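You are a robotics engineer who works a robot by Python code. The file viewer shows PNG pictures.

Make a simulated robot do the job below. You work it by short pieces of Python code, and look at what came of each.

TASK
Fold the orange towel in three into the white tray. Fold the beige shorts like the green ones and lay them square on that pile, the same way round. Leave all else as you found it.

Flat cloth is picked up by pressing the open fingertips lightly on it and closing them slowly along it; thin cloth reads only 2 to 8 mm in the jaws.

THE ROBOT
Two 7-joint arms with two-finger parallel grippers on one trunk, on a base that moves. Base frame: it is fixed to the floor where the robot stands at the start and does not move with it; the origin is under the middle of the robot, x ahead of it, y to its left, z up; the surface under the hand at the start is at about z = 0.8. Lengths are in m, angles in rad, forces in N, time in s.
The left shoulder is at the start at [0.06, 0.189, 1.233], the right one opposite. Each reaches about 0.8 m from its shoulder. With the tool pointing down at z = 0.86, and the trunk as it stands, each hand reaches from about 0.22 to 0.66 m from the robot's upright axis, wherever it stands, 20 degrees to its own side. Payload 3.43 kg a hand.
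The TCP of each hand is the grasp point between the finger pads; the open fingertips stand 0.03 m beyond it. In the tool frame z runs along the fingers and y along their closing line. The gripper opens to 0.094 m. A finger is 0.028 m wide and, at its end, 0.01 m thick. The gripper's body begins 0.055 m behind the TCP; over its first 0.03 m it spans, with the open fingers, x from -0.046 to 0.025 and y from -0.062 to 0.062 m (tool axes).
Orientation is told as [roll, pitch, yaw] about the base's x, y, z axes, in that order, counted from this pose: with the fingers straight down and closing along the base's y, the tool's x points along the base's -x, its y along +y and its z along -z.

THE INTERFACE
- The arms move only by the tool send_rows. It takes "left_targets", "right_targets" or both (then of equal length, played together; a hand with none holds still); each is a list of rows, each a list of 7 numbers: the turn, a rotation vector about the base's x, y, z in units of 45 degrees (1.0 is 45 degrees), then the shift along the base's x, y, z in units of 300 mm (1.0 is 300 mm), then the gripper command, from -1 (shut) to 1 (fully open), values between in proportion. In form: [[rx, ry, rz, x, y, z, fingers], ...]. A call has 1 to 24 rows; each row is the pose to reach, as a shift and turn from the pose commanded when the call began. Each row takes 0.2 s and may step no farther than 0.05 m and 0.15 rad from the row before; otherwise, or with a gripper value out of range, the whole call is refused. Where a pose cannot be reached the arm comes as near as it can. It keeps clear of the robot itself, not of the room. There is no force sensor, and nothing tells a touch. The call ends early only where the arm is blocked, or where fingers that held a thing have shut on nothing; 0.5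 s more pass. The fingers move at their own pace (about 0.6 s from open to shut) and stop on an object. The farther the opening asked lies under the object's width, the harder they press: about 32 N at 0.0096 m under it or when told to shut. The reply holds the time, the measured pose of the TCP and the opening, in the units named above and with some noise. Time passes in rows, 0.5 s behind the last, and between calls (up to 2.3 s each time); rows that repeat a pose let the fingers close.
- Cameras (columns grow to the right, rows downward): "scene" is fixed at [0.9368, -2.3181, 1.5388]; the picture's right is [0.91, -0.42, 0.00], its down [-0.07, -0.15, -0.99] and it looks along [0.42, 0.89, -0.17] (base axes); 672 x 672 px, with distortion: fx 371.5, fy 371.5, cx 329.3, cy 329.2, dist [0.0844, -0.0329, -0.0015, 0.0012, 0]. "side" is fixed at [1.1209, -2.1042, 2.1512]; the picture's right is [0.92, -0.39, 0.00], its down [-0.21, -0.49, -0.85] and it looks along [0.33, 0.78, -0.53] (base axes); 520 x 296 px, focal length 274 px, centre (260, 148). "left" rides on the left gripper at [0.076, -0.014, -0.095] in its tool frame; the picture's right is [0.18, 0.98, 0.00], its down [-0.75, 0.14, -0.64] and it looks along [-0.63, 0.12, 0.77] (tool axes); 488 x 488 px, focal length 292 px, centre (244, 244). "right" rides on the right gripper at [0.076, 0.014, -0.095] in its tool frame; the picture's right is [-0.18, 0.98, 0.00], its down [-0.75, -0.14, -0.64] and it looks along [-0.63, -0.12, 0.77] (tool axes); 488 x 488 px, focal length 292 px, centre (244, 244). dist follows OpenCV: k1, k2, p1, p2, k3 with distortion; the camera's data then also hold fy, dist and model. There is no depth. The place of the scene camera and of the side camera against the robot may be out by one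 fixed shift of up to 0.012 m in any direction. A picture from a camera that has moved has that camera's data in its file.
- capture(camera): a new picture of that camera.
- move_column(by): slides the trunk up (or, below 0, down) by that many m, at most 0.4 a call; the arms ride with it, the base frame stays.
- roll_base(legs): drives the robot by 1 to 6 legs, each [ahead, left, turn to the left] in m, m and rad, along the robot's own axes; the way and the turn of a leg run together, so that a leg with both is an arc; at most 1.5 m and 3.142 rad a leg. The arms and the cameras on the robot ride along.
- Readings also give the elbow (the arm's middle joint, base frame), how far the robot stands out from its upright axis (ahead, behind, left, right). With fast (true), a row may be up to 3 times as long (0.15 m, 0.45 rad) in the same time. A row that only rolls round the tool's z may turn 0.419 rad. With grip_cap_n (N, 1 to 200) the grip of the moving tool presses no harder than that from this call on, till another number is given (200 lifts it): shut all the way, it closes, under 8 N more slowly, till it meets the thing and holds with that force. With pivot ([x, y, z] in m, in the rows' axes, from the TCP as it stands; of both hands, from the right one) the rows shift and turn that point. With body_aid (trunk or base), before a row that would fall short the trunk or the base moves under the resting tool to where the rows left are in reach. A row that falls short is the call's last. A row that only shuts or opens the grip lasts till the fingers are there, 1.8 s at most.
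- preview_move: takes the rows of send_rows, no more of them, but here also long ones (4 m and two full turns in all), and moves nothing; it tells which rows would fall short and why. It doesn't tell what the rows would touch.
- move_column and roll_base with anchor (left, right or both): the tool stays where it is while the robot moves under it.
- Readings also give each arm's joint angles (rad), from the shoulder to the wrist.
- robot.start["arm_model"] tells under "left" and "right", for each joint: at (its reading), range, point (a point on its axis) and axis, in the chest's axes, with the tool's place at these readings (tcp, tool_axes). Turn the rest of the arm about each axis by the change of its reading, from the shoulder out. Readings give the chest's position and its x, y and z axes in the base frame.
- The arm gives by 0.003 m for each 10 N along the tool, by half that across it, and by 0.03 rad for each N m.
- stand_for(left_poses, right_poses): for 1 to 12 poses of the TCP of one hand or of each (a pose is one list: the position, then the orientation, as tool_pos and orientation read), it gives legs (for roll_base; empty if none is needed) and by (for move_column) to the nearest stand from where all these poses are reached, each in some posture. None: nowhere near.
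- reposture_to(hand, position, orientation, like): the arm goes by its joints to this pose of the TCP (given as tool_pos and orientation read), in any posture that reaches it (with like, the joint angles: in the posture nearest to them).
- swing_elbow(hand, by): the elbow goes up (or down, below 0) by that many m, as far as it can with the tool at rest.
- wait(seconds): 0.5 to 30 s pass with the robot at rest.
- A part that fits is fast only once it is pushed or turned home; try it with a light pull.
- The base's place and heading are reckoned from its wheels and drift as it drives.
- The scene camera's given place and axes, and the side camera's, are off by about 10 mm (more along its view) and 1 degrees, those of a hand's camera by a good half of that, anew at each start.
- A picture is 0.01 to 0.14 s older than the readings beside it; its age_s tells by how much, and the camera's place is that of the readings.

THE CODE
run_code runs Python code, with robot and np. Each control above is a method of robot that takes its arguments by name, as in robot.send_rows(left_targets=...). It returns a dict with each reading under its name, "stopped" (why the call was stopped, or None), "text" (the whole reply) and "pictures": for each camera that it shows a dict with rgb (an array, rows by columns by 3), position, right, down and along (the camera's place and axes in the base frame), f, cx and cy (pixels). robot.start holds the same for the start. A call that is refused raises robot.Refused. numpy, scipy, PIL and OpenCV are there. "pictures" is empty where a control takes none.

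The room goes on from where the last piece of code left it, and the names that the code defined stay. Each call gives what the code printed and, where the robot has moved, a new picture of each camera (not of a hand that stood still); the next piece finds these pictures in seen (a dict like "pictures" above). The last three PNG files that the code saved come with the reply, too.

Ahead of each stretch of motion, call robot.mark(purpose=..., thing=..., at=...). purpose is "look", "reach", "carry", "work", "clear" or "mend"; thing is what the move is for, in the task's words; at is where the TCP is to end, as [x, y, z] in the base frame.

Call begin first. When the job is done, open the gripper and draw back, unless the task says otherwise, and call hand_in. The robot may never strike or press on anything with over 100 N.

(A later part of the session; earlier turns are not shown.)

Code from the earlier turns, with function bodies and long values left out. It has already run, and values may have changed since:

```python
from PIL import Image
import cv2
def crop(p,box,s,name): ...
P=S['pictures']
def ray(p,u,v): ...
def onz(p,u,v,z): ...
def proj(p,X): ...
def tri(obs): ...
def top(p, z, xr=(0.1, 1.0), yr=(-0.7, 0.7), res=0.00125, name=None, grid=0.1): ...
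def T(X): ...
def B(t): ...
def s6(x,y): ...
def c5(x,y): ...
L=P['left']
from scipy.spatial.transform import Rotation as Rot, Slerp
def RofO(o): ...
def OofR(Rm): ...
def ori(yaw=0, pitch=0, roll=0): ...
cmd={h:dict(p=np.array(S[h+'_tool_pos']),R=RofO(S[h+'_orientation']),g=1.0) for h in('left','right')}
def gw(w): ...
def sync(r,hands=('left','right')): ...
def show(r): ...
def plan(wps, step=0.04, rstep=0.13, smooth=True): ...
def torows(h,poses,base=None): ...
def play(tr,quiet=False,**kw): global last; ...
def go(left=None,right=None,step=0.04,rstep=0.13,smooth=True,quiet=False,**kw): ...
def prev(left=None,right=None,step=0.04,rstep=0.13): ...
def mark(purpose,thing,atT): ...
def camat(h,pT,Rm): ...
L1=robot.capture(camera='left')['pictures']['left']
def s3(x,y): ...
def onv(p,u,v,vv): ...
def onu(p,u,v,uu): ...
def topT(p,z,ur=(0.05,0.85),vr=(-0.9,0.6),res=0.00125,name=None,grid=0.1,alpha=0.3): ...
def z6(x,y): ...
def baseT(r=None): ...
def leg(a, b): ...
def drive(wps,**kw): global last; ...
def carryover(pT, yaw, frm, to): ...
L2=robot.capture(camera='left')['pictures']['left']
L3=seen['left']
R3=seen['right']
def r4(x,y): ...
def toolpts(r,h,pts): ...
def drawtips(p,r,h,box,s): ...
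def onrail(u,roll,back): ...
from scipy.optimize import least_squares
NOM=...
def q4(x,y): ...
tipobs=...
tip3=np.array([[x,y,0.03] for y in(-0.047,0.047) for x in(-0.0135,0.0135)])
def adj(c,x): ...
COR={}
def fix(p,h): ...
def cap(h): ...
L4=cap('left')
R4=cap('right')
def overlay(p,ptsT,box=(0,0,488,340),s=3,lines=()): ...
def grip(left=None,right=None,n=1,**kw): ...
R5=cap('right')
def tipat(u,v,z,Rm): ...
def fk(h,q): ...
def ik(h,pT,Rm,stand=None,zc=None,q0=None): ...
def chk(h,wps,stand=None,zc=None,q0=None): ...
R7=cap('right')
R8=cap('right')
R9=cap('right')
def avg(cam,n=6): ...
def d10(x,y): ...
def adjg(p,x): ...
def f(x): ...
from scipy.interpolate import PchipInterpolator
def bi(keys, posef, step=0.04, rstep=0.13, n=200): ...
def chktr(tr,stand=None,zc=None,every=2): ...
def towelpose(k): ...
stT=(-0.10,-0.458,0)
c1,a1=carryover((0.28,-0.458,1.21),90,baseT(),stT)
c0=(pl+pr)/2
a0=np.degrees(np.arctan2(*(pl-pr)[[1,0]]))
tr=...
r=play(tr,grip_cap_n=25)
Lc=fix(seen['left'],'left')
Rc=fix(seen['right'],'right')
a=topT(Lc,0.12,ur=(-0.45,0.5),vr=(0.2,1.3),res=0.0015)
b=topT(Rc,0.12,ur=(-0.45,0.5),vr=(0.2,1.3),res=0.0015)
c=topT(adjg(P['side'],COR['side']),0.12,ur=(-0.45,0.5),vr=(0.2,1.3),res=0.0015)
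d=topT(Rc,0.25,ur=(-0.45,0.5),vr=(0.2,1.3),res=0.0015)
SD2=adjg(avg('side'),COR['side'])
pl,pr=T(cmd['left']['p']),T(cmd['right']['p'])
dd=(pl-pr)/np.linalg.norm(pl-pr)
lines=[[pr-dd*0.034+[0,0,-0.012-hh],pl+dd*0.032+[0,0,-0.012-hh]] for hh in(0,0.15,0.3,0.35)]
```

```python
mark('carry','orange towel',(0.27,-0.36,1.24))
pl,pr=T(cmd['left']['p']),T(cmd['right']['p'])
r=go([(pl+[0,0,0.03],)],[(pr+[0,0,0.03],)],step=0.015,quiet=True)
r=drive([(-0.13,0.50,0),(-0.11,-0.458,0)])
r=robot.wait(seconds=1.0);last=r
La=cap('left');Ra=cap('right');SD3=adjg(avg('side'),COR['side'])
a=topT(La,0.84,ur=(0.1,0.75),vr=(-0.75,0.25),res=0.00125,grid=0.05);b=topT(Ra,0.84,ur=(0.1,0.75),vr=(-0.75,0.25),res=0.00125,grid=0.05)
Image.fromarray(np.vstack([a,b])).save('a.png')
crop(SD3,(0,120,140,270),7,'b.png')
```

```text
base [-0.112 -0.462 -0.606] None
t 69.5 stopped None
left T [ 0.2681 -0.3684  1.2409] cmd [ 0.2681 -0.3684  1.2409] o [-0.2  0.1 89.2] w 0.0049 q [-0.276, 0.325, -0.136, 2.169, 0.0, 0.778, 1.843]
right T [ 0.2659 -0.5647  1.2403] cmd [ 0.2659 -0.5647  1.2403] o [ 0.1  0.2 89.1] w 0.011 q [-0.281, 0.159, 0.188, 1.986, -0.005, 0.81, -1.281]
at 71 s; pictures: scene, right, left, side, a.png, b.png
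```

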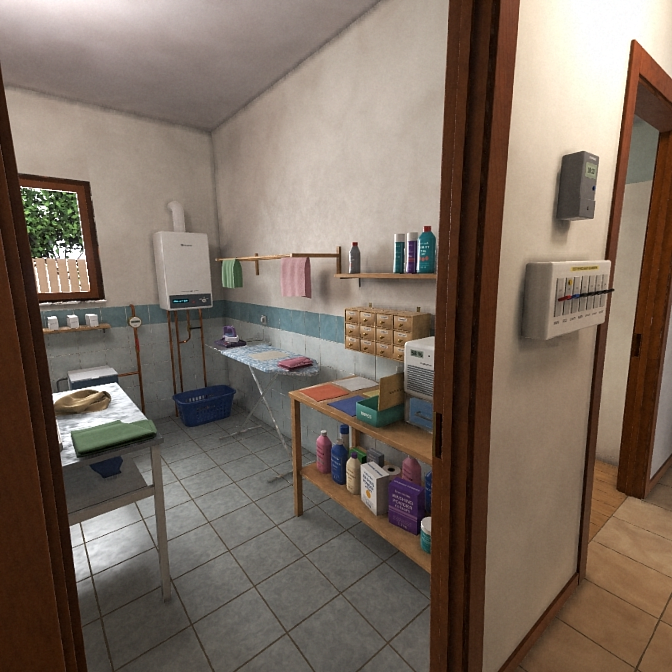

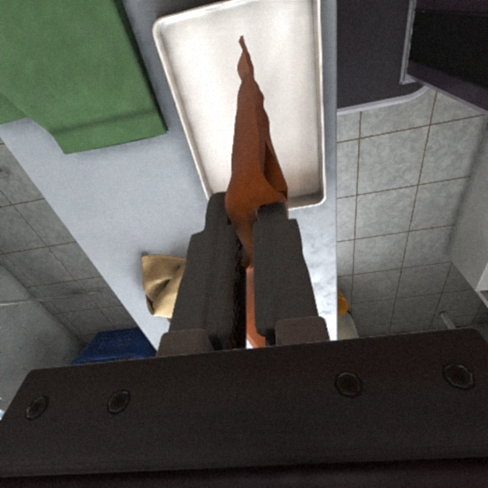

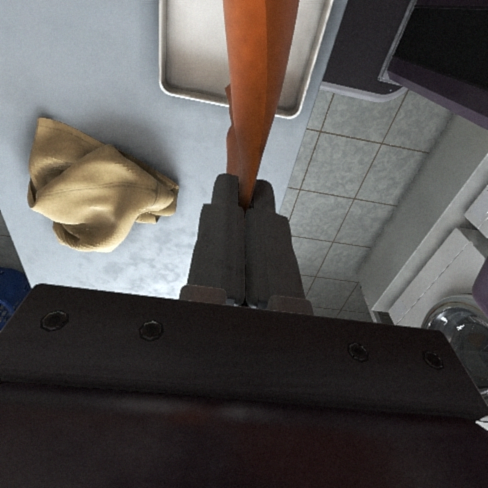

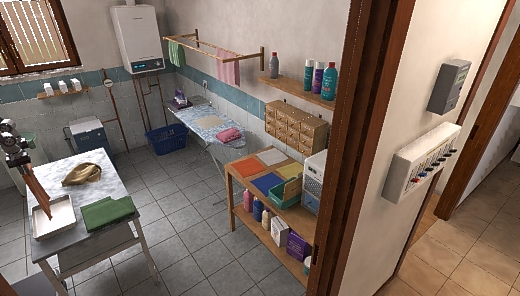

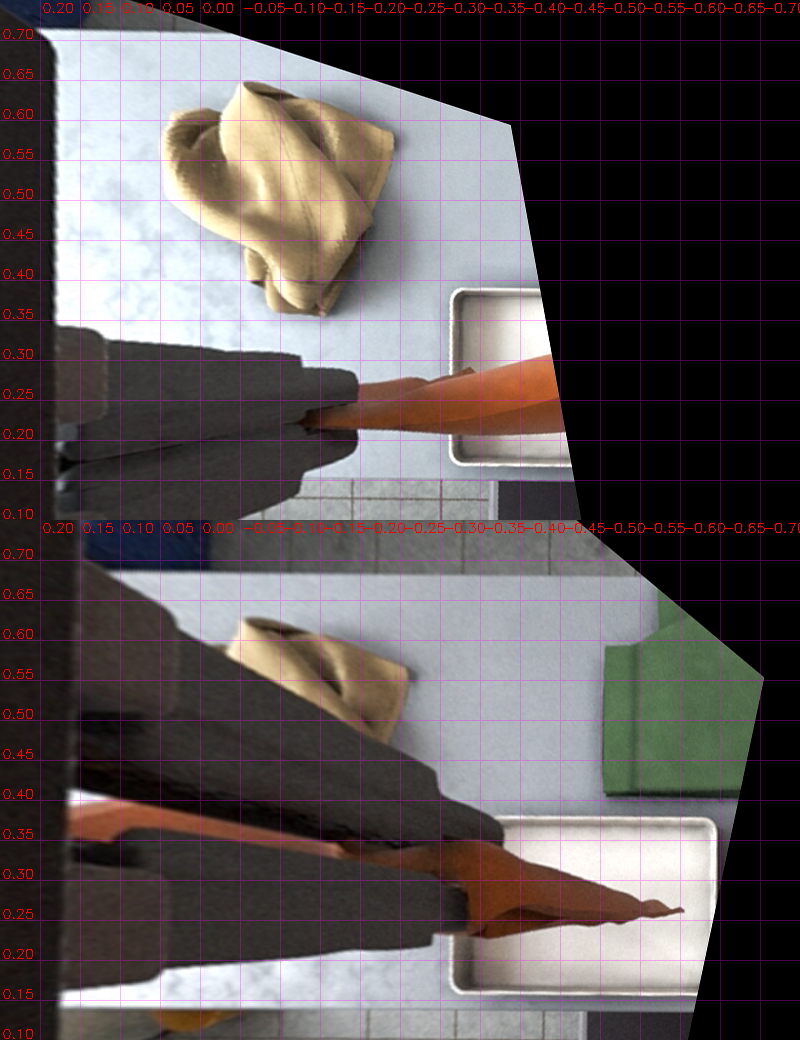

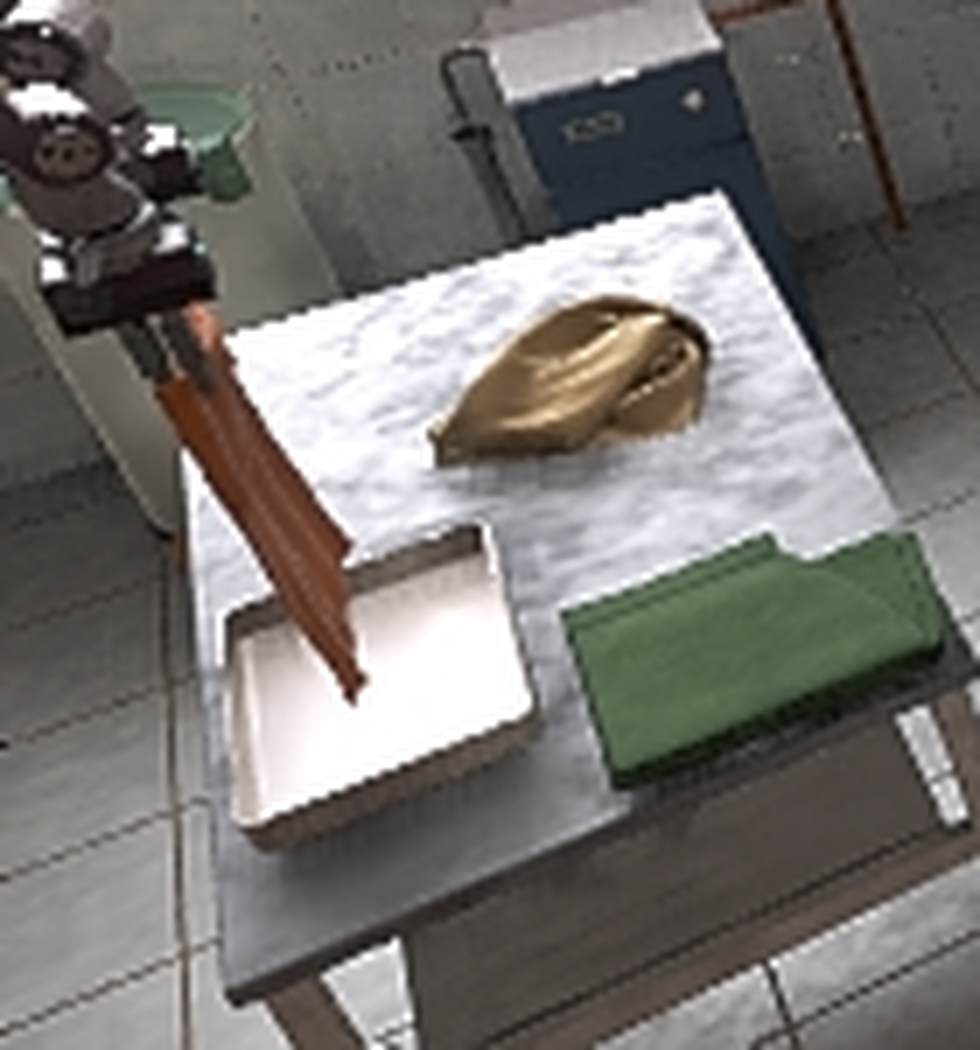

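```python
from scipy import ndimage as ndi
def unfix(p,h):
    x=COR[h];M2=np.stack([p['right'],p['down'],p['along']],1);M=M2@Rot.from_rotvec(x[3:]).as_matrix().T
    q=dict(p);q.update(position=p['position']-M@x[:3],right=M[:,0],down=M[:,1],along=M[:,2]);return q
RAW=[(L,'left',0),(L1,'left',0),(L2,'left',0),(L3,'left',1),(R3,'right',1),(unfix(Lc,'left'),'left',1),(unfix(Rc,'right'),'right',1),(unfix(La,'left'),'left',2),(unfix(Ra,'right'),'right',2),(unfix(L4,'left'),'left',1),(unfix(R4,'right'),'right',1),(unfix(R7,'right'),'right',1)]
def tilepts(p):
    g=p['rgb'].astype(np.float32).mean(2);out=[]
    for ax in(0,1):
        for k in range(-5,7):
            c=(0.15 if ax==0 else 0.245)+0.3*k
            for s in np.arange(-1.2,1.6,0.06):
                o_=(0.245 if ax==0 else 0.15)
                if abs((s-o_+0.15)%0.3-0.15)<0.045: continue
                dn=np.arange(-0.07,0.0701,0.002);dl=np.linspace(-0.025,0.025,9)
                A,Bq=np.meshgrid(c+dn,s+dl,indexing='ij')
                X=np.stack([A,Bq,0*A] if ax==0 else [Bq,A,0*A],-1)
                uv=proj(p,B(X)).astype(np.float32)
                if uv.min()<2 or uv.max()>485 or np.linalg.norm(B(X[35,4])-p['position'])>1.9: continue
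                im=cv2.remap(g,uv[...,0],uv[...,1],cv2.INTER_LINEAR);pr=im.mean(1);med=np.median(pr)
                i=np.argmin(pr)
                if i<8 or i>62: continue
                rest=np.r_[pr[:i-6],pr[i+7:]];dep=med-pr[i]
                if dep>0.12*med and rest.std()<0.22*dep and im[i].std()<0.5*dep:
                    w=np.clip(med-pr[i-5:i+6]-0.3*dep,0,None);d=(w*dn[i-5:i+6]).sum()/w.sum()
                    Y=[c+d,s,0] if ax==0 else [s,c+d,0];out.append((ax,k,*proj(p,B(Y))))
    return np.array(out)
TP=[tilepts(fix(p,h)) for p,h,s in RAW];print([len(t) for t in TP])
def onzs(p,uv,z):
    d=np.array(p['along'])+np.outer((uv[:,0]-244)/p['f'],p['right'])+np.outer((uv[:,1]-244)/p['f'],p['down'])
    return p['position']+d*((z-p['position'][2])/d[:,2])[:,None]
def res(x,verbose=False):
    out=[]
    for i,((p,h,s),t) in enumerate(zip(RAW,TP)):
        if len(t)<3: continue
        q=adjg(adjg(p,x[:6] if h=='left' else x[6:12]),np.r_[0,0,0,x[22+3*i:25+3*i]]);X=T(onzs(q,t[:,2:],0))
        if s>0:
            d=x[16+3*(s-1):19+3*(s-1)];X=X+np.stack([d[0]-d[2]*(X[:,1]-(0.6 if s==1 else -0.46)),d[1]+d[2]*X[:,0],0*X[:,0]],1)
        X=X+np.stack([-x[15]*X[:,1],x[15]*X[:,0],0*X[:,0]],1)
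        e=np.where(t[:,0]==0,X[:,0]-x[12],X[:,1]-x[13])-t[:,1]*x[14];out.append(e/0.003)
        if verbose: print(i,h,len(t),np.median(np.abs(e)).round(4))
    for h,xx in(('left',x[:6]),('right',x[6:12])):
        out+= [((proj(adj(NOM[h],xx),tip3)-np.array(tipobs[h]))/1.0).ravel(),xx[:3]/[0.005,0.005,0.007],xx[3:]/0.012]
    out+=[x[16:22]/[0.008,0.008,0.008,0.015,0.015,0.015],x[22:]/0.002]
    return np.concatenate(out)
x0=np.r_[COR['left'],COR['right'],0.15,0.245,0.3,0,np.zeros(6+3*len(RAW))]
s=least_squares(res,x0,loss='soft_l1',x_scale=0.01);res(s.x,True)
for h,xx in(('left',s.x[:6]),('right',s.x[6:12])): print(h,(xx[:3]*1000).round(1),np.degrees(xx[3:]).round(2),(proj(adj(NOM[h],xx),tip3)-np.array(tipobs[h])).ravel().round(1))
print(s.x[12:22].round(4))
La0=unfix(La,'left');Ra0=unfix(Ra,'right');COR['left']=s.x[:6];COR['right']=s.x[6:12]
La=fix(La0,'left');Ra=fix(Ra0,'right')
a=topT(La,0.84,ur=(0.1,0.75),vr=(-0.75,-0.05),res=0.001,grid=0.05);b=topT(Ra,0.84,ur=(0.1,0.75),vr=(-0.75,-0.05),res=0.001,grid=0.05)
Image.fromarray(np.hstack([a,b])).save('a.png')
```

```text
[18, 50, 6, 63, 21, 57, 21, 40, 36, 28, 19, 15]
0 left 18 0.0009
1 left 50 0.0004
2 left 6 0.0009
3 left 63 0.0003
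4 right 21 0.0003
5 left 57 0.0004
6 right 21 0.0004
7 left 40 0.0003
8 right 36 0.0003
9 left 28 0.0004
10 right 19 0.0002
11 right 15 0.0004
left [-0.7  0.8  1.5] [ 0.28  1.03 -0.27] [-0.8  1.3  0.5 -0.8  0.5  0.6 -0.9 -0.8]
right [-0.9 -7.1  7.5] [-0.26 -0.47 -0.24] [-0.2 -0.8  0.4 -0.5 -0.4  4.4  0.2 -0. ]
[ 1.517e-01  2.501e-01  2.993e-01 -7.500e-03 -1.000e-04  7.300e-03
  5.200e-03  6.300e-03  1.630e-02  1.010e-02]
at 71 s; pictures: a.png
```

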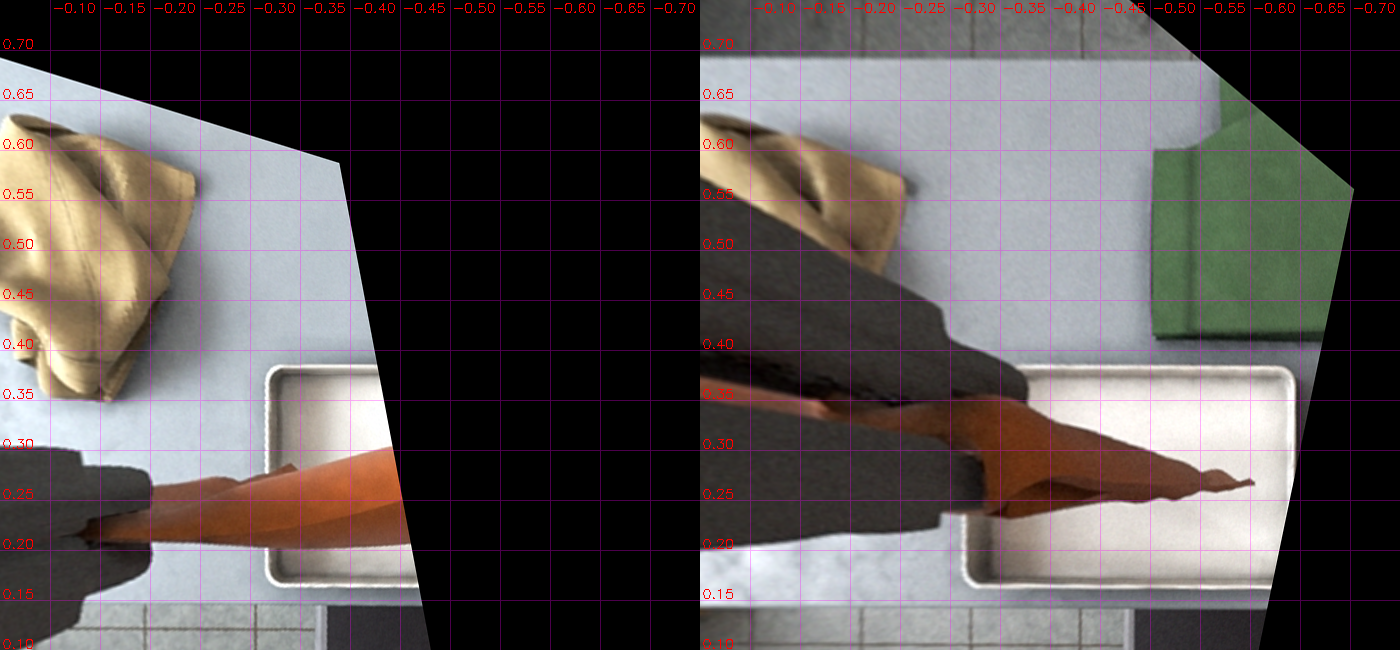

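```python
def e7(x,y): return (x/7-0.5,120+y/7-0.5)
for n,px,vv in[('right corner',(352,703),-0.6+0.018),('left corner',(352,548),-0.336+0.018),('top right',(160,385),-0.6+0.018),('tip',(207,395),-0.579+0.018)]:
    print(n,T(onv(SD3,*e7(*px),vv)).round(3))
print(T(onv(Ra,241,37,-0.6)).round(3),T(onv(La,227,88,-0.336)).round(3),T(onv(La,229,135,-0.336)).round(3))
Image.fromarray(np.hstack([overlay(La,[],box=(190,0,330,220),s=5),overlay(Ra,[],box=(190,20,330,240),s=5)])).save('a.png')
```

```text
right corner [ 0.266 -0.582  0.888]
left corner [ 0.282 -0.318  0.871]
top right [ 0.261 -0.582  1.244]
tip [ 0.28  -0.561  1.212]
[ 0.269 -0.6    0.803] [ 0.283 -0.336  0.817] [ 0.274 -0.336  1.026]
at 71 s; pictures: a.png
```

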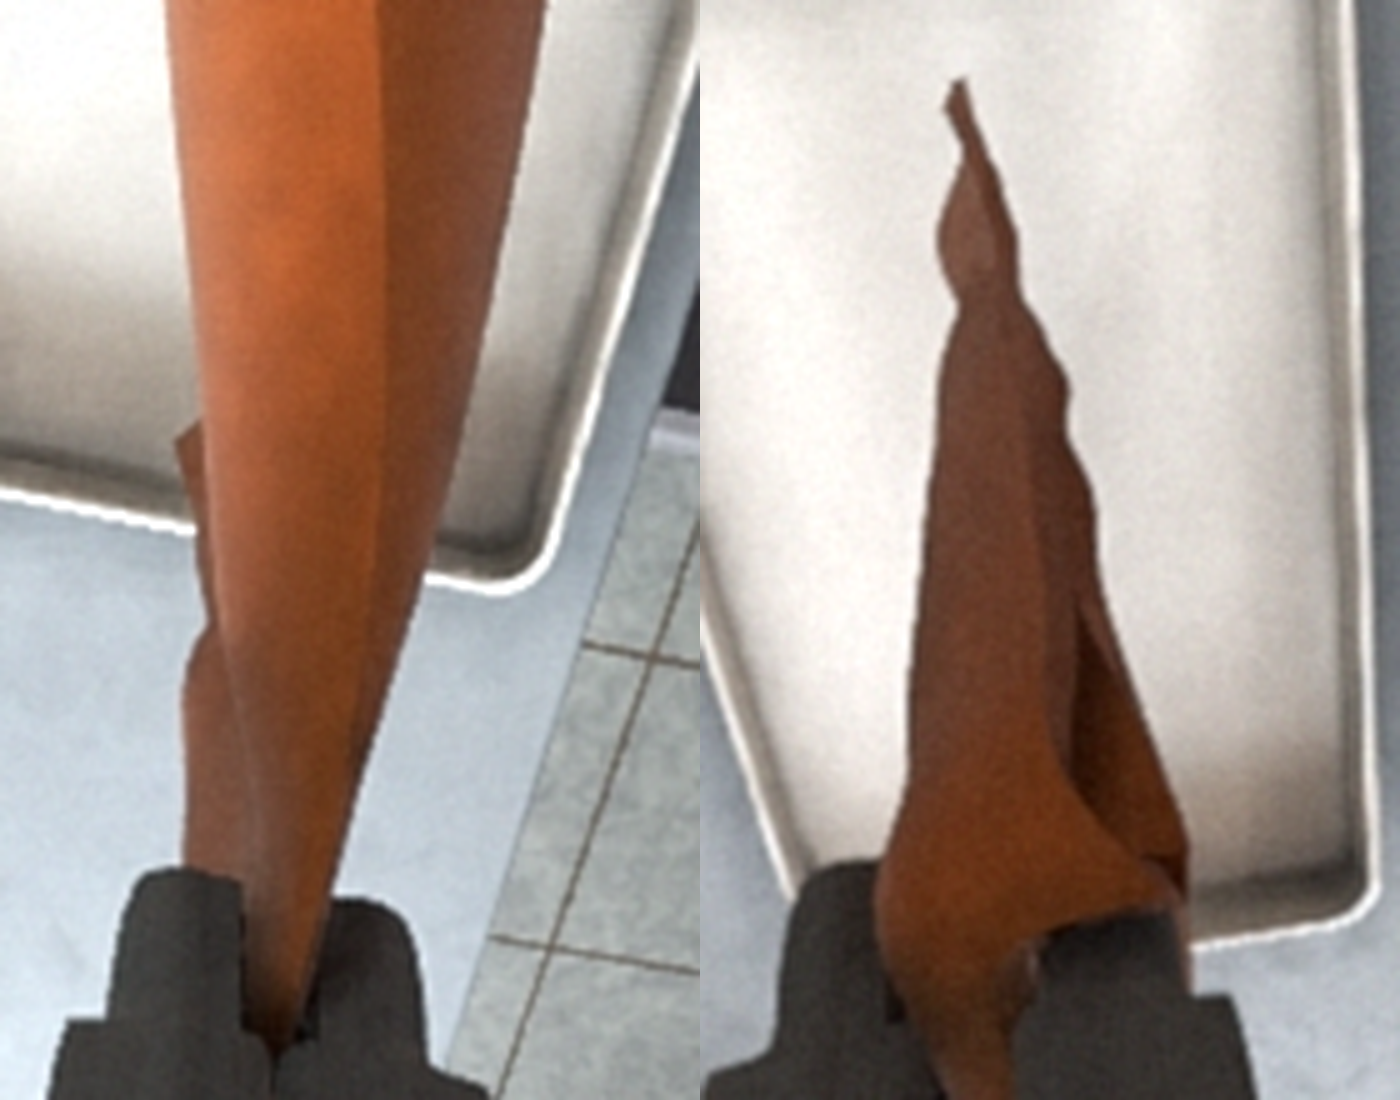

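```python
def curkey():
    pl,pr=T(cmd['left']['p']),T(cmd['right']['p']);return [*((pl+pr)/2),np.degrees(np.arctan2(*(pl-pr)[[1,0]])),np.linalg.norm(pl-pr)]
vc=-0.478
k0=curkey()+[0];print(k0)
tr=bi([k0,[0.325,vc,1.222,90,0.197,0],[0.352,vc,1.185,90,0.197,0],[0.35,vc,1.166,90,0.197,0],[0.33,vc,1.151,90,0.197,0],[0.29,vc,1.112,90,0.197,0],[0.225,vc,1.045,90,0.197,0]],towelpose,step=0.016)
chktr(tr,every=5)
mark('work','orange towel',(0.345,-0.38,0.855))
r=play(tr)
Lb=cap('left');Rb=cap('right');SD4=adjg(avg('side',3),COR['side'])
a=topT(Lb,0.805,ur=(0.1,0.45),vr=(-0.7,-0.25),res=0.0007,grid=0.05);b=topT(Rb,0.805,ur=(0.1,0.45),vr=(-0.7,-0.25),res=0.0007,grid=0.05)
Image.fromarray(np.hstack([a,b])).save('a.png')
crop(SD4,(0,160,100,250),9,'b.png')
```

```text
[np.float64(0.26698476399671167), np.float64(-0.4665507054904323), np.float64(1.2406), np.float64(89.3467712968461), np.float64(0.1962410252724949), 0]
left 22 rows; end q [-0.35  0.69  0.15  2.23  0.01  0.07  1.92] short: []
right 22 rows; end q [-0.27  0.47  0.52  2.03 -0.    0.12 -1.31] short: []
t 75.6 stopped None
left T [ 0.2242 -0.3794  1.0455] cmd [ 0.225  -0.3795  1.045 ] o [ 0.   0.  90.1] w 0.0049 q [-0.356, 0.654, 0.195, 2.22, -0.012, 0.07, 1.953]
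right T [ 0.2239 -0.5765  1.0451] cmd [ 0.225  -0.5765  1.045 ] o [-0.3  0.1 90.1] w 0.011 q [-0.281, 0.45, 0.534, 2.039, -0.03, 0.112, -1.274]
at 76 s; pictures: scene, right, left, side, a.png, b.png
```

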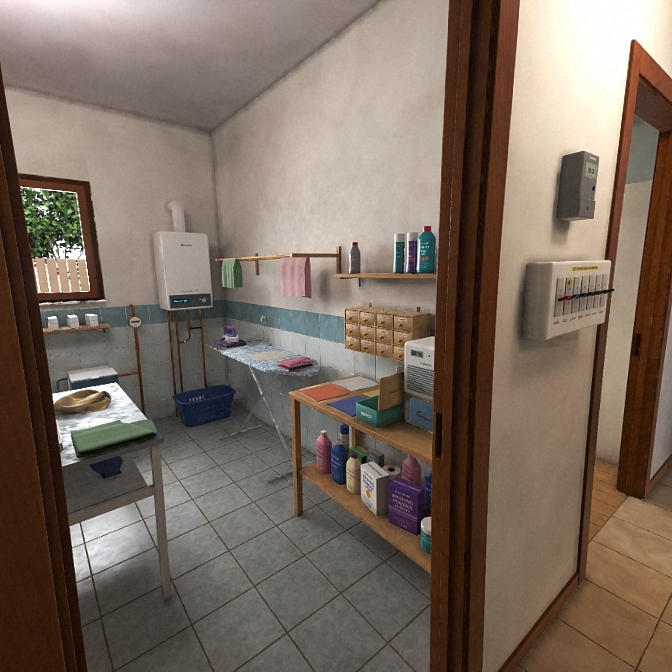

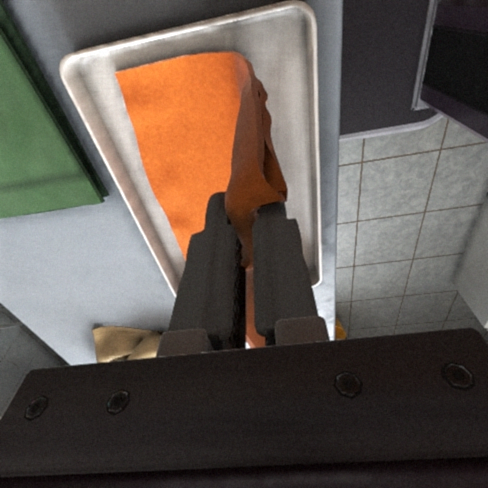

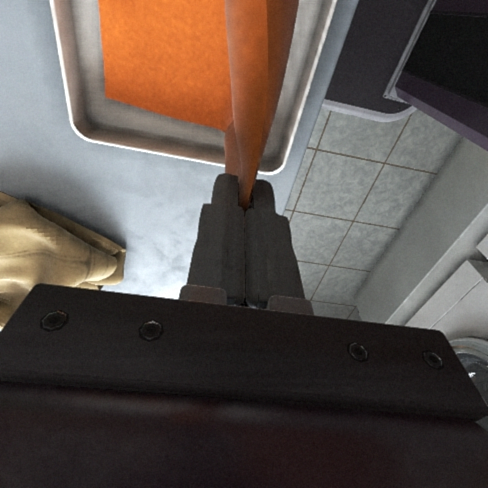

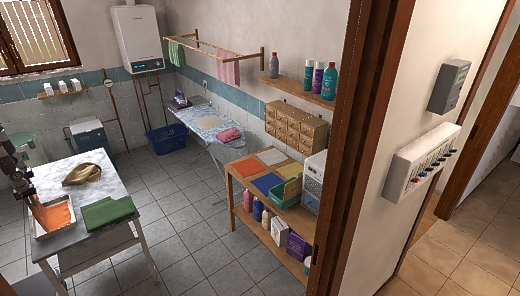

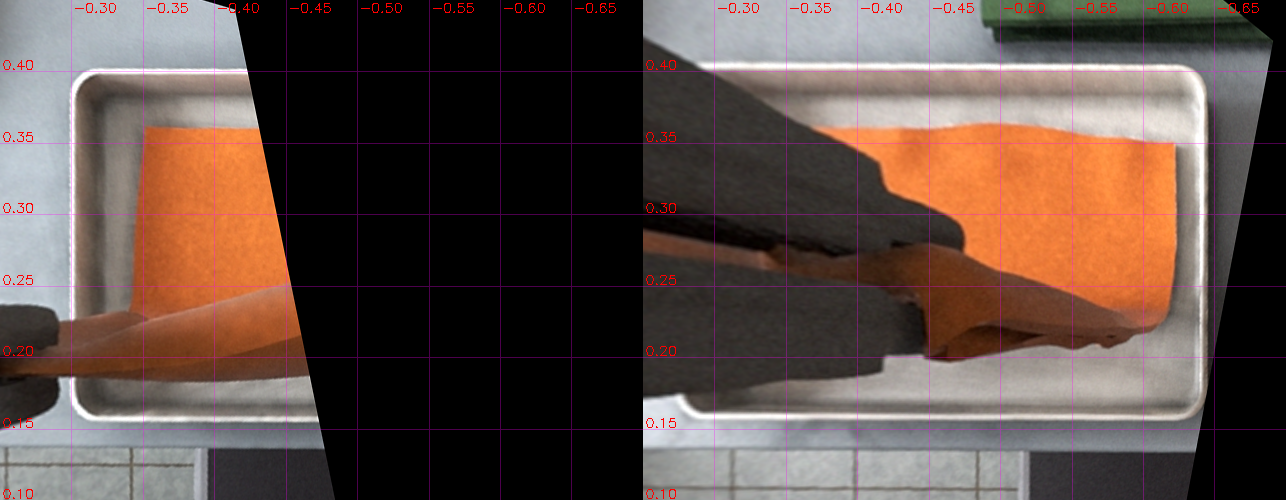

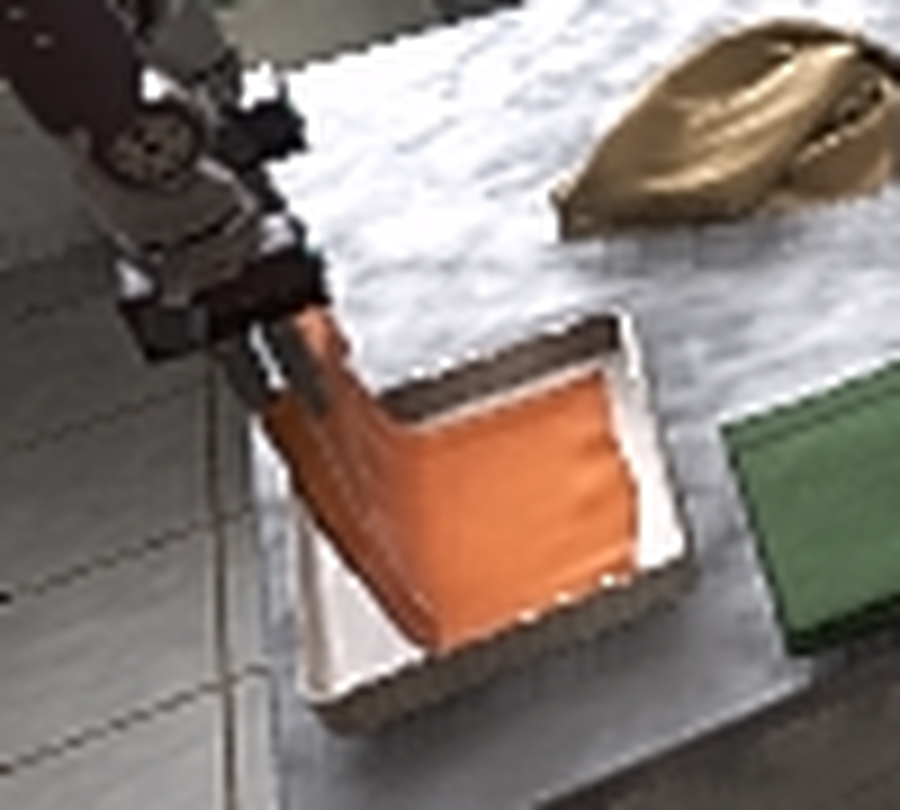

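```python
def towelposeTip(k):
    u,v,z,al,sep,roll=k[:6];Rm=ori(al,0,roll);c=tipat(u,v,z,Rm);return towelpose([*c,al,sep,roll])
zf=0.804
k0=[0.225,vc,1.015,90,0.197,0]
ks=[k0]+[[u,vc,zf+h,90,0.197,ro] for u,h,ro in[(0.19,0.176,0),(0.182,0.155,0),(0.204,0.132,0),(0.248,0.10,4),(0.28,0.073,8)]]
tr=bi(ks,towelposeTip,step=0.013)
chktr(tr,every=5)
r=play(tr)
Lb=cap('left');Rb=cap('right');SD4=adjg(avg('side',3),COR['side'])
Image.fromarray(np.hstack([overlay(Lb,[],box=(0,0,400,300),s=2),overlay(Rb,[],box=(0,0,400,300),s=2)])).save('a.png')
crop(SD4,(0,160,100,250),9,'b.png')
```

```text
left 18 rows; end q [-0.27  1.18  0.18  1.65  0.15  0.27  1.71] short: []
right 18 rows; end q [-0.21  1.05  0.44  1.49  0.09  0.3  -1.46] short: []
t 82.2 stopped None
left T [ 0.2839 -0.3795  0.9068] cmd [ 0.2842 -0.3795  0.9067] o [ 7.9  0.2 89.9] w 0.0049 q [-0.271, 0.864, 0.792, 1.243, 0.11, 0.374, 1.745]
right T [ 0.2836 -0.577   0.9066] cmd [ 0.2842 -0.5765  0.9067] o [ 7.9  0.  89.9] w 0.011 q [-0.216, 0.89, 0.73, 1.306, 0.08, 0.351, -1.442]
at 82 s; pictures: scene, right, left, side, a.png, b.png
```

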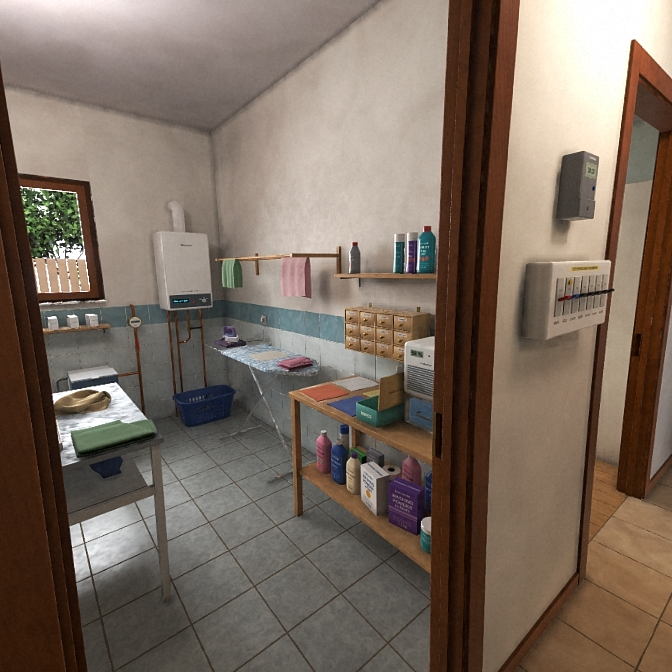

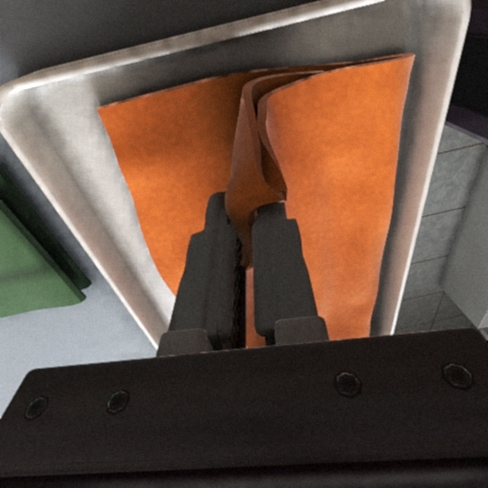

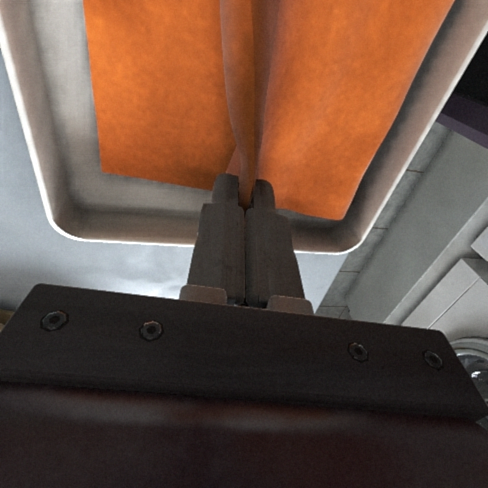

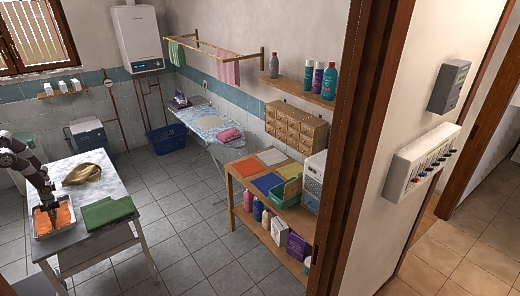

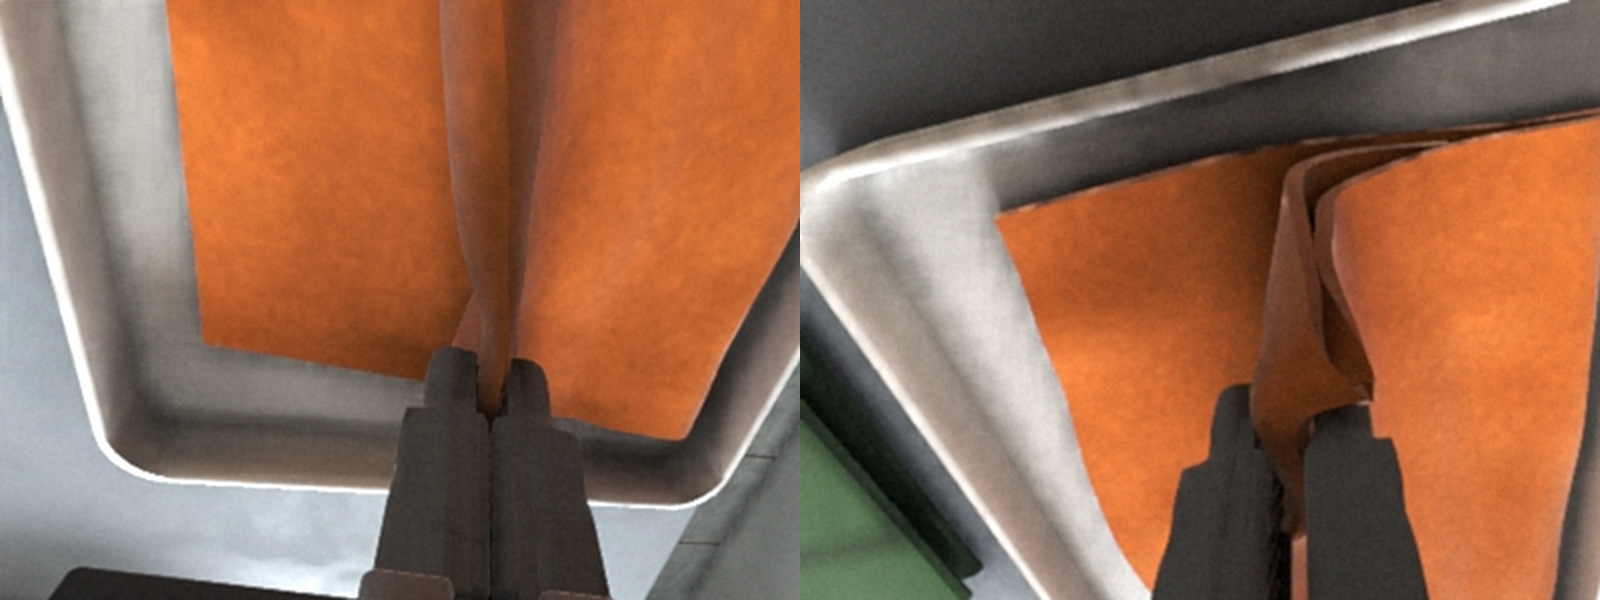

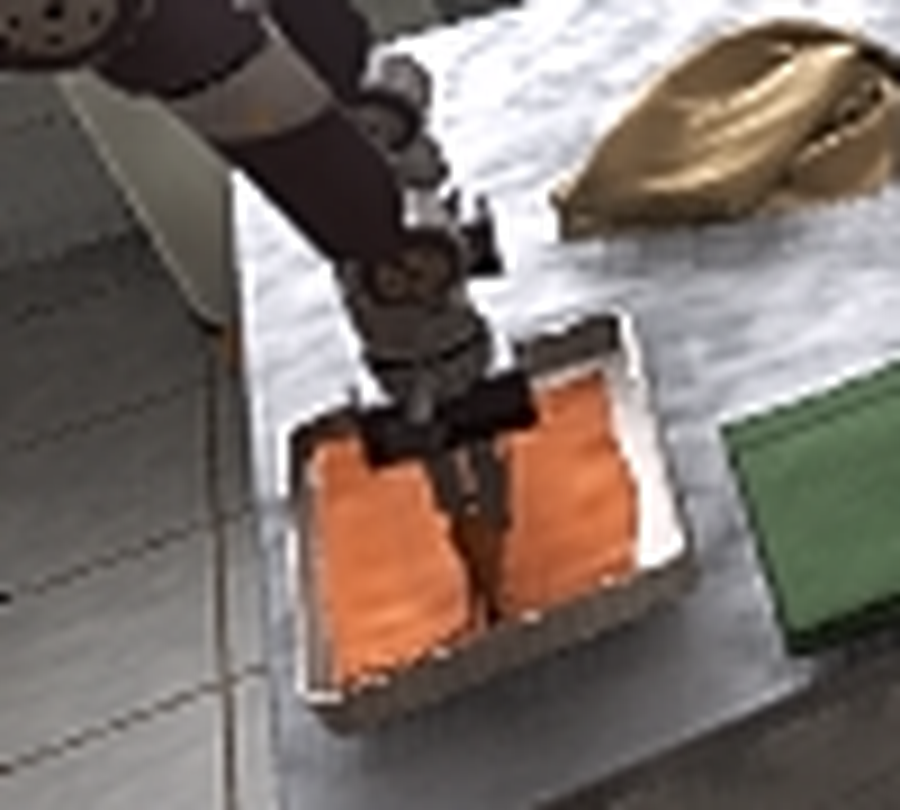

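```python
print('F',T(onz(Rb,414,54,0.812)).round(3),T(onz(Lb,342,219,0.812)).round(3),'hem',T(onz(Rb,99,106,0.807)).round(3),T(onz(Lb,102,171,0.807)).round(3))
ks=[ks[-1]]+[[u,vc,zf+h,90,0.199,ro] for u,h,ro in[(0.315,0.045,13),(0.342,0.022,17)]]
tr=bi(ks,towelposeTip,step=0.012)
chktr(tr,every=3)
r=play(tr)
Lb=cap('left');Rb=cap('right')
Image.fromarray(np.hstack([overlay(Lb,[],box=(0,0,488,300),s=2),overlay(Rb,[],box=(0,0,488,300),s=2)])).save('a.png')
a=topT(Lb,0.81,ur=(0.1,0.45),vr=(-0.7,-0.25),res=0.0007,grid=0.05);b=topT(Rb,0.81,ur=(0.1,0.45),vr=(-0.7,-0.25),res=0.0007,grid=0.05)
Image.fromarray(np.hstack([a,b])).save('b.png')
```

```text
F [ 0.17  -0.611  0.812] [ 0.172 -0.333  0.812] hem [ 0.347 -0.623  0.807] [ 0.358 -0.351  0.807]
left 10 rows; end q [-0.21  1.41  0.42  0.75  0.09  0.85  1.73] short: []
right 10 rows; end q [-0.17  1.42  0.38  0.81  0.06  0.83 -1.46] short: []
t 84.7 stopped None
left T [ 0.3502 -0.3785  0.8548] cmd [ 0.3508 -0.3785  0.8547] o [16.7 -0.1 89.9] w 0.0049 q [-0.213, 1.377, 0.452, 0.773, 0.084, 0.824, 1.728]
right T [ 0.3502 -0.5781  0.8546] cmd [ 0.3508 -0.5775  0.8547] o [16.8 -0.1 90.2] w 0.011 q [-0.171, 1.389, 0.407, 0.826, 0.065, 0.808, -1.464]
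at 85 s; pictures: scene, right, left, side, a.png, b.png
```

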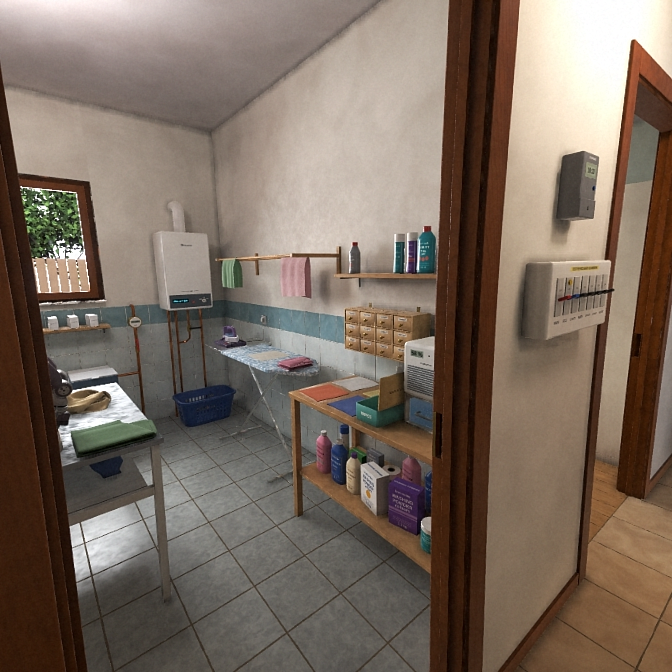

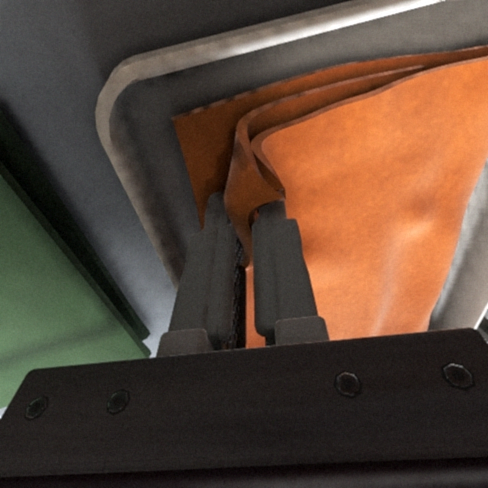

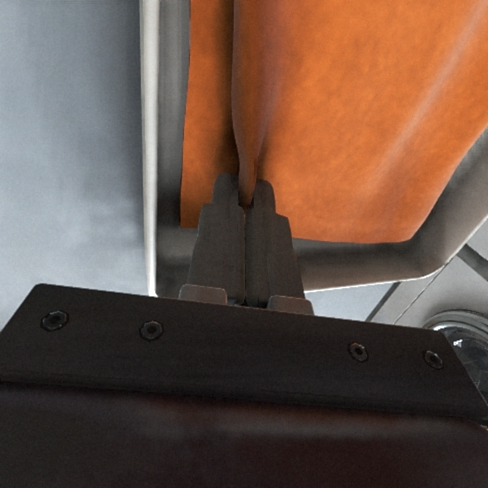

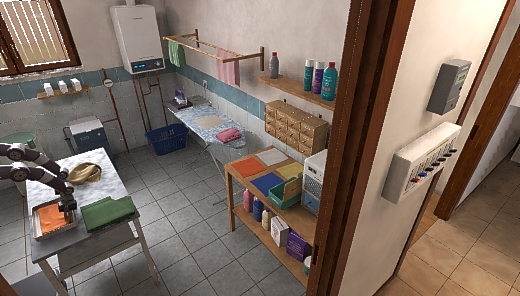

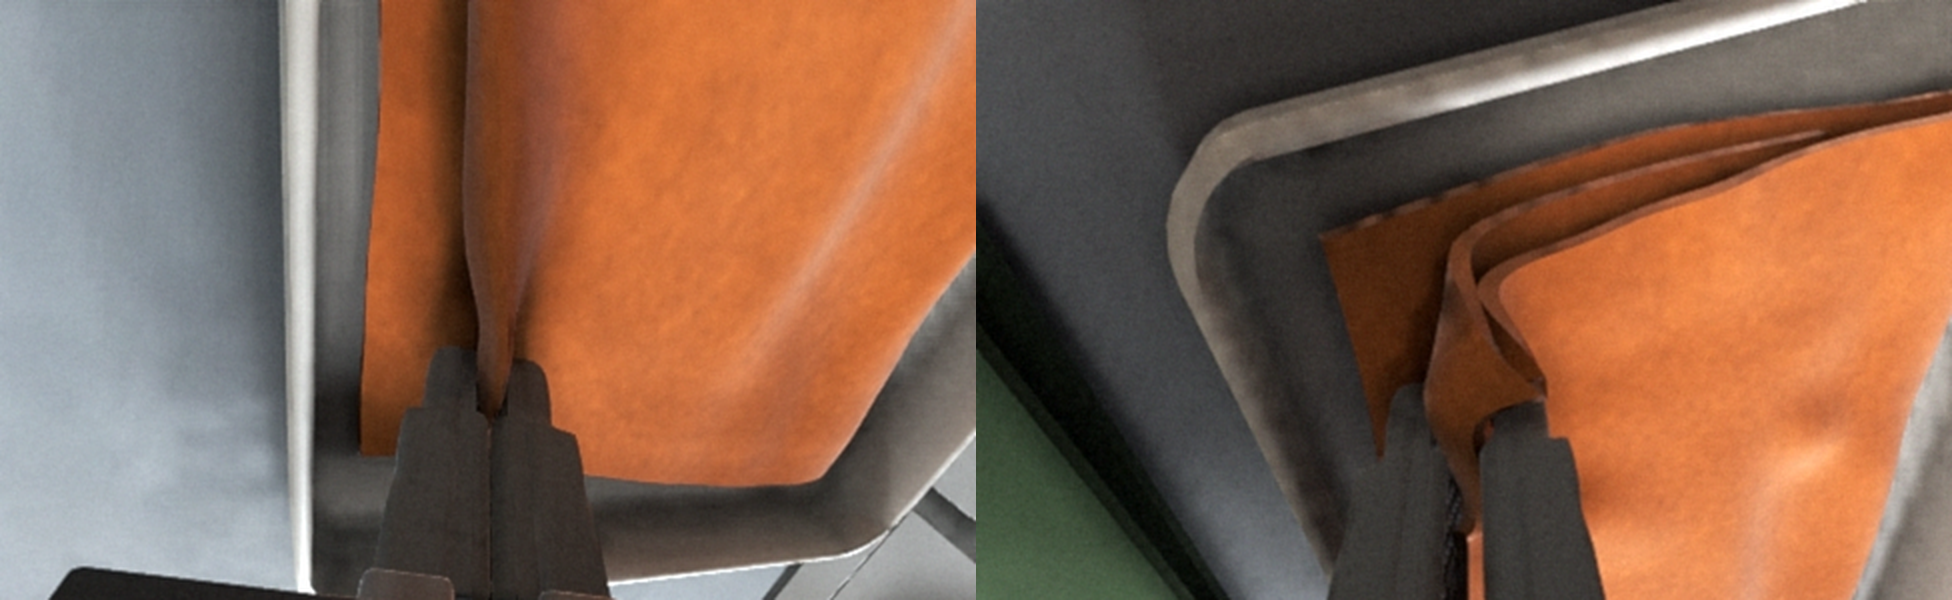

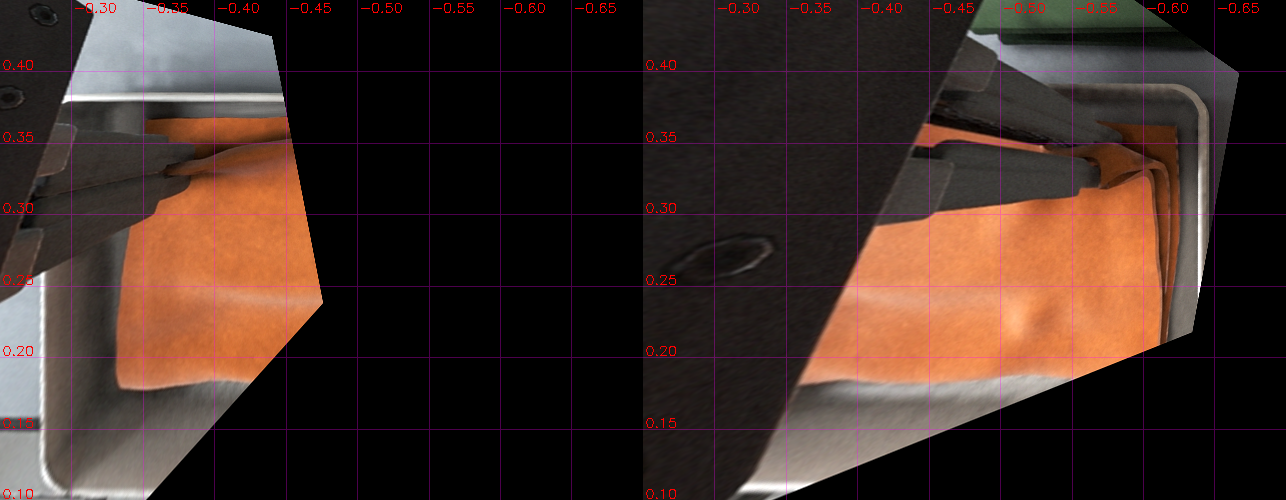

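```python
OLD={'left':np.r_[np.array([1.8,-0.1,1.1])/1000,np.radians([-0.13,0.11,-0.39])],'right':np.r_[np.array([-2.3,-6.1,7.4])/1000,np.radians([0.01,0,0.38])]}
def refix(p,h):
    x=OLD[h];M2=np.stack([p['right'],p['down'],p['along']],1);M=M2@Rot.from_rotvec(x[3:]).as_matrix().T
    q=dict(p);q.update(position=p['position']-M@x[:3],right=M[:,0],down=M[:,1],along=M[:,2]);return fix(q,h)
def sh(p,d): q=dict(p);q['position']=p['position']+B(d);return q
L1n=sh(fix(L1,'left'),[0,-0.007,0]);R3n=fix(R3,'right');R4n=refix(R4,'right')
for n,obs in [('outer',[(L1n,*z6(355,100)),(R3n,*r4(737,348)),(R4n,339.5,27.5)]),('inner',[(L1n,*z6(318,98)),(R3n,*r4(706,350)),(R4n,328,24)]),('top',[(L1n,*z6(185,720)),(R3n,*r4(733,597)),(R4n,211,124)])]:
    X,e=tri(obs);print(n,T(X).round(4),e)
for n,p,px in[('R5 inner',R5,(320,32)),('R7',R7,(233,63)),('R8',R8,(281.5,30.5)),('R9',R9,(270,71))]:
    print(n,[T(onv(refix(p,'right'),*px,vv)).round(3) for vv in(0.362,0.37,0.378)])
def enh(im,g=2.5):
    f=im.astype(np.float32);b=cv2.GaussianBlur(f,(0,0),25);return np.clip(b+g*(cv2.GaussianBlur(f,(0,0),1.2)-b),0,255).astype(np.uint8)
Rv=fix(avg('right',5),'right');Lv=fix(avg('left',5),'left')
Image.fromarray(overlay(Rv,[],box=(200,20,488,170),s=6)).save('a.png')
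Image.fromarray(np.hstack([enh(overlay(Lv,[],box=(160,0,488,300),s=2)),enh(overlay(Rv,[],box=(160,30,488,330),s=2))])).save('b.png')
```

```text
outer [0.3013 0.3856 0.5448] [array([-0.8, -0.2]), array([0.1, 0.5]), array([1.2, 0.1])]
inner [0.297  0.3738 0.5366] [array([-1.3, -0.7]), array([0.7, 1.5]), array([ 1.9, -1.1])]
top [0.3046 0.3717 0.7685] [array([-0.7, -1.2]), array([1.6, 1.2]), array([-1.6, -1.2])]
R5 inner [array([0.293, 0.362, 0.563]), array([0.289, 0.37 , 0.593]), array([0.286, 0.378, 0.623])]
R7 [array([0.291, 0.362, 0.632]), array([0.289, 0.37 , 0.641]), array([0.288, 0.378, 0.65 ])]
R8 [array([0.282, 0.362, 0.638]), array([0.28 , 0.37 , 0.659]), array([0.278, 0.378, 0.681])]
R9 [array([0.285, 0.362, 0.672]), array([0.282, 0.37 , 0.69 ]), array([0.278, 0.378, 0.709])]
at 85 s; pictures: a.png, b.png
```

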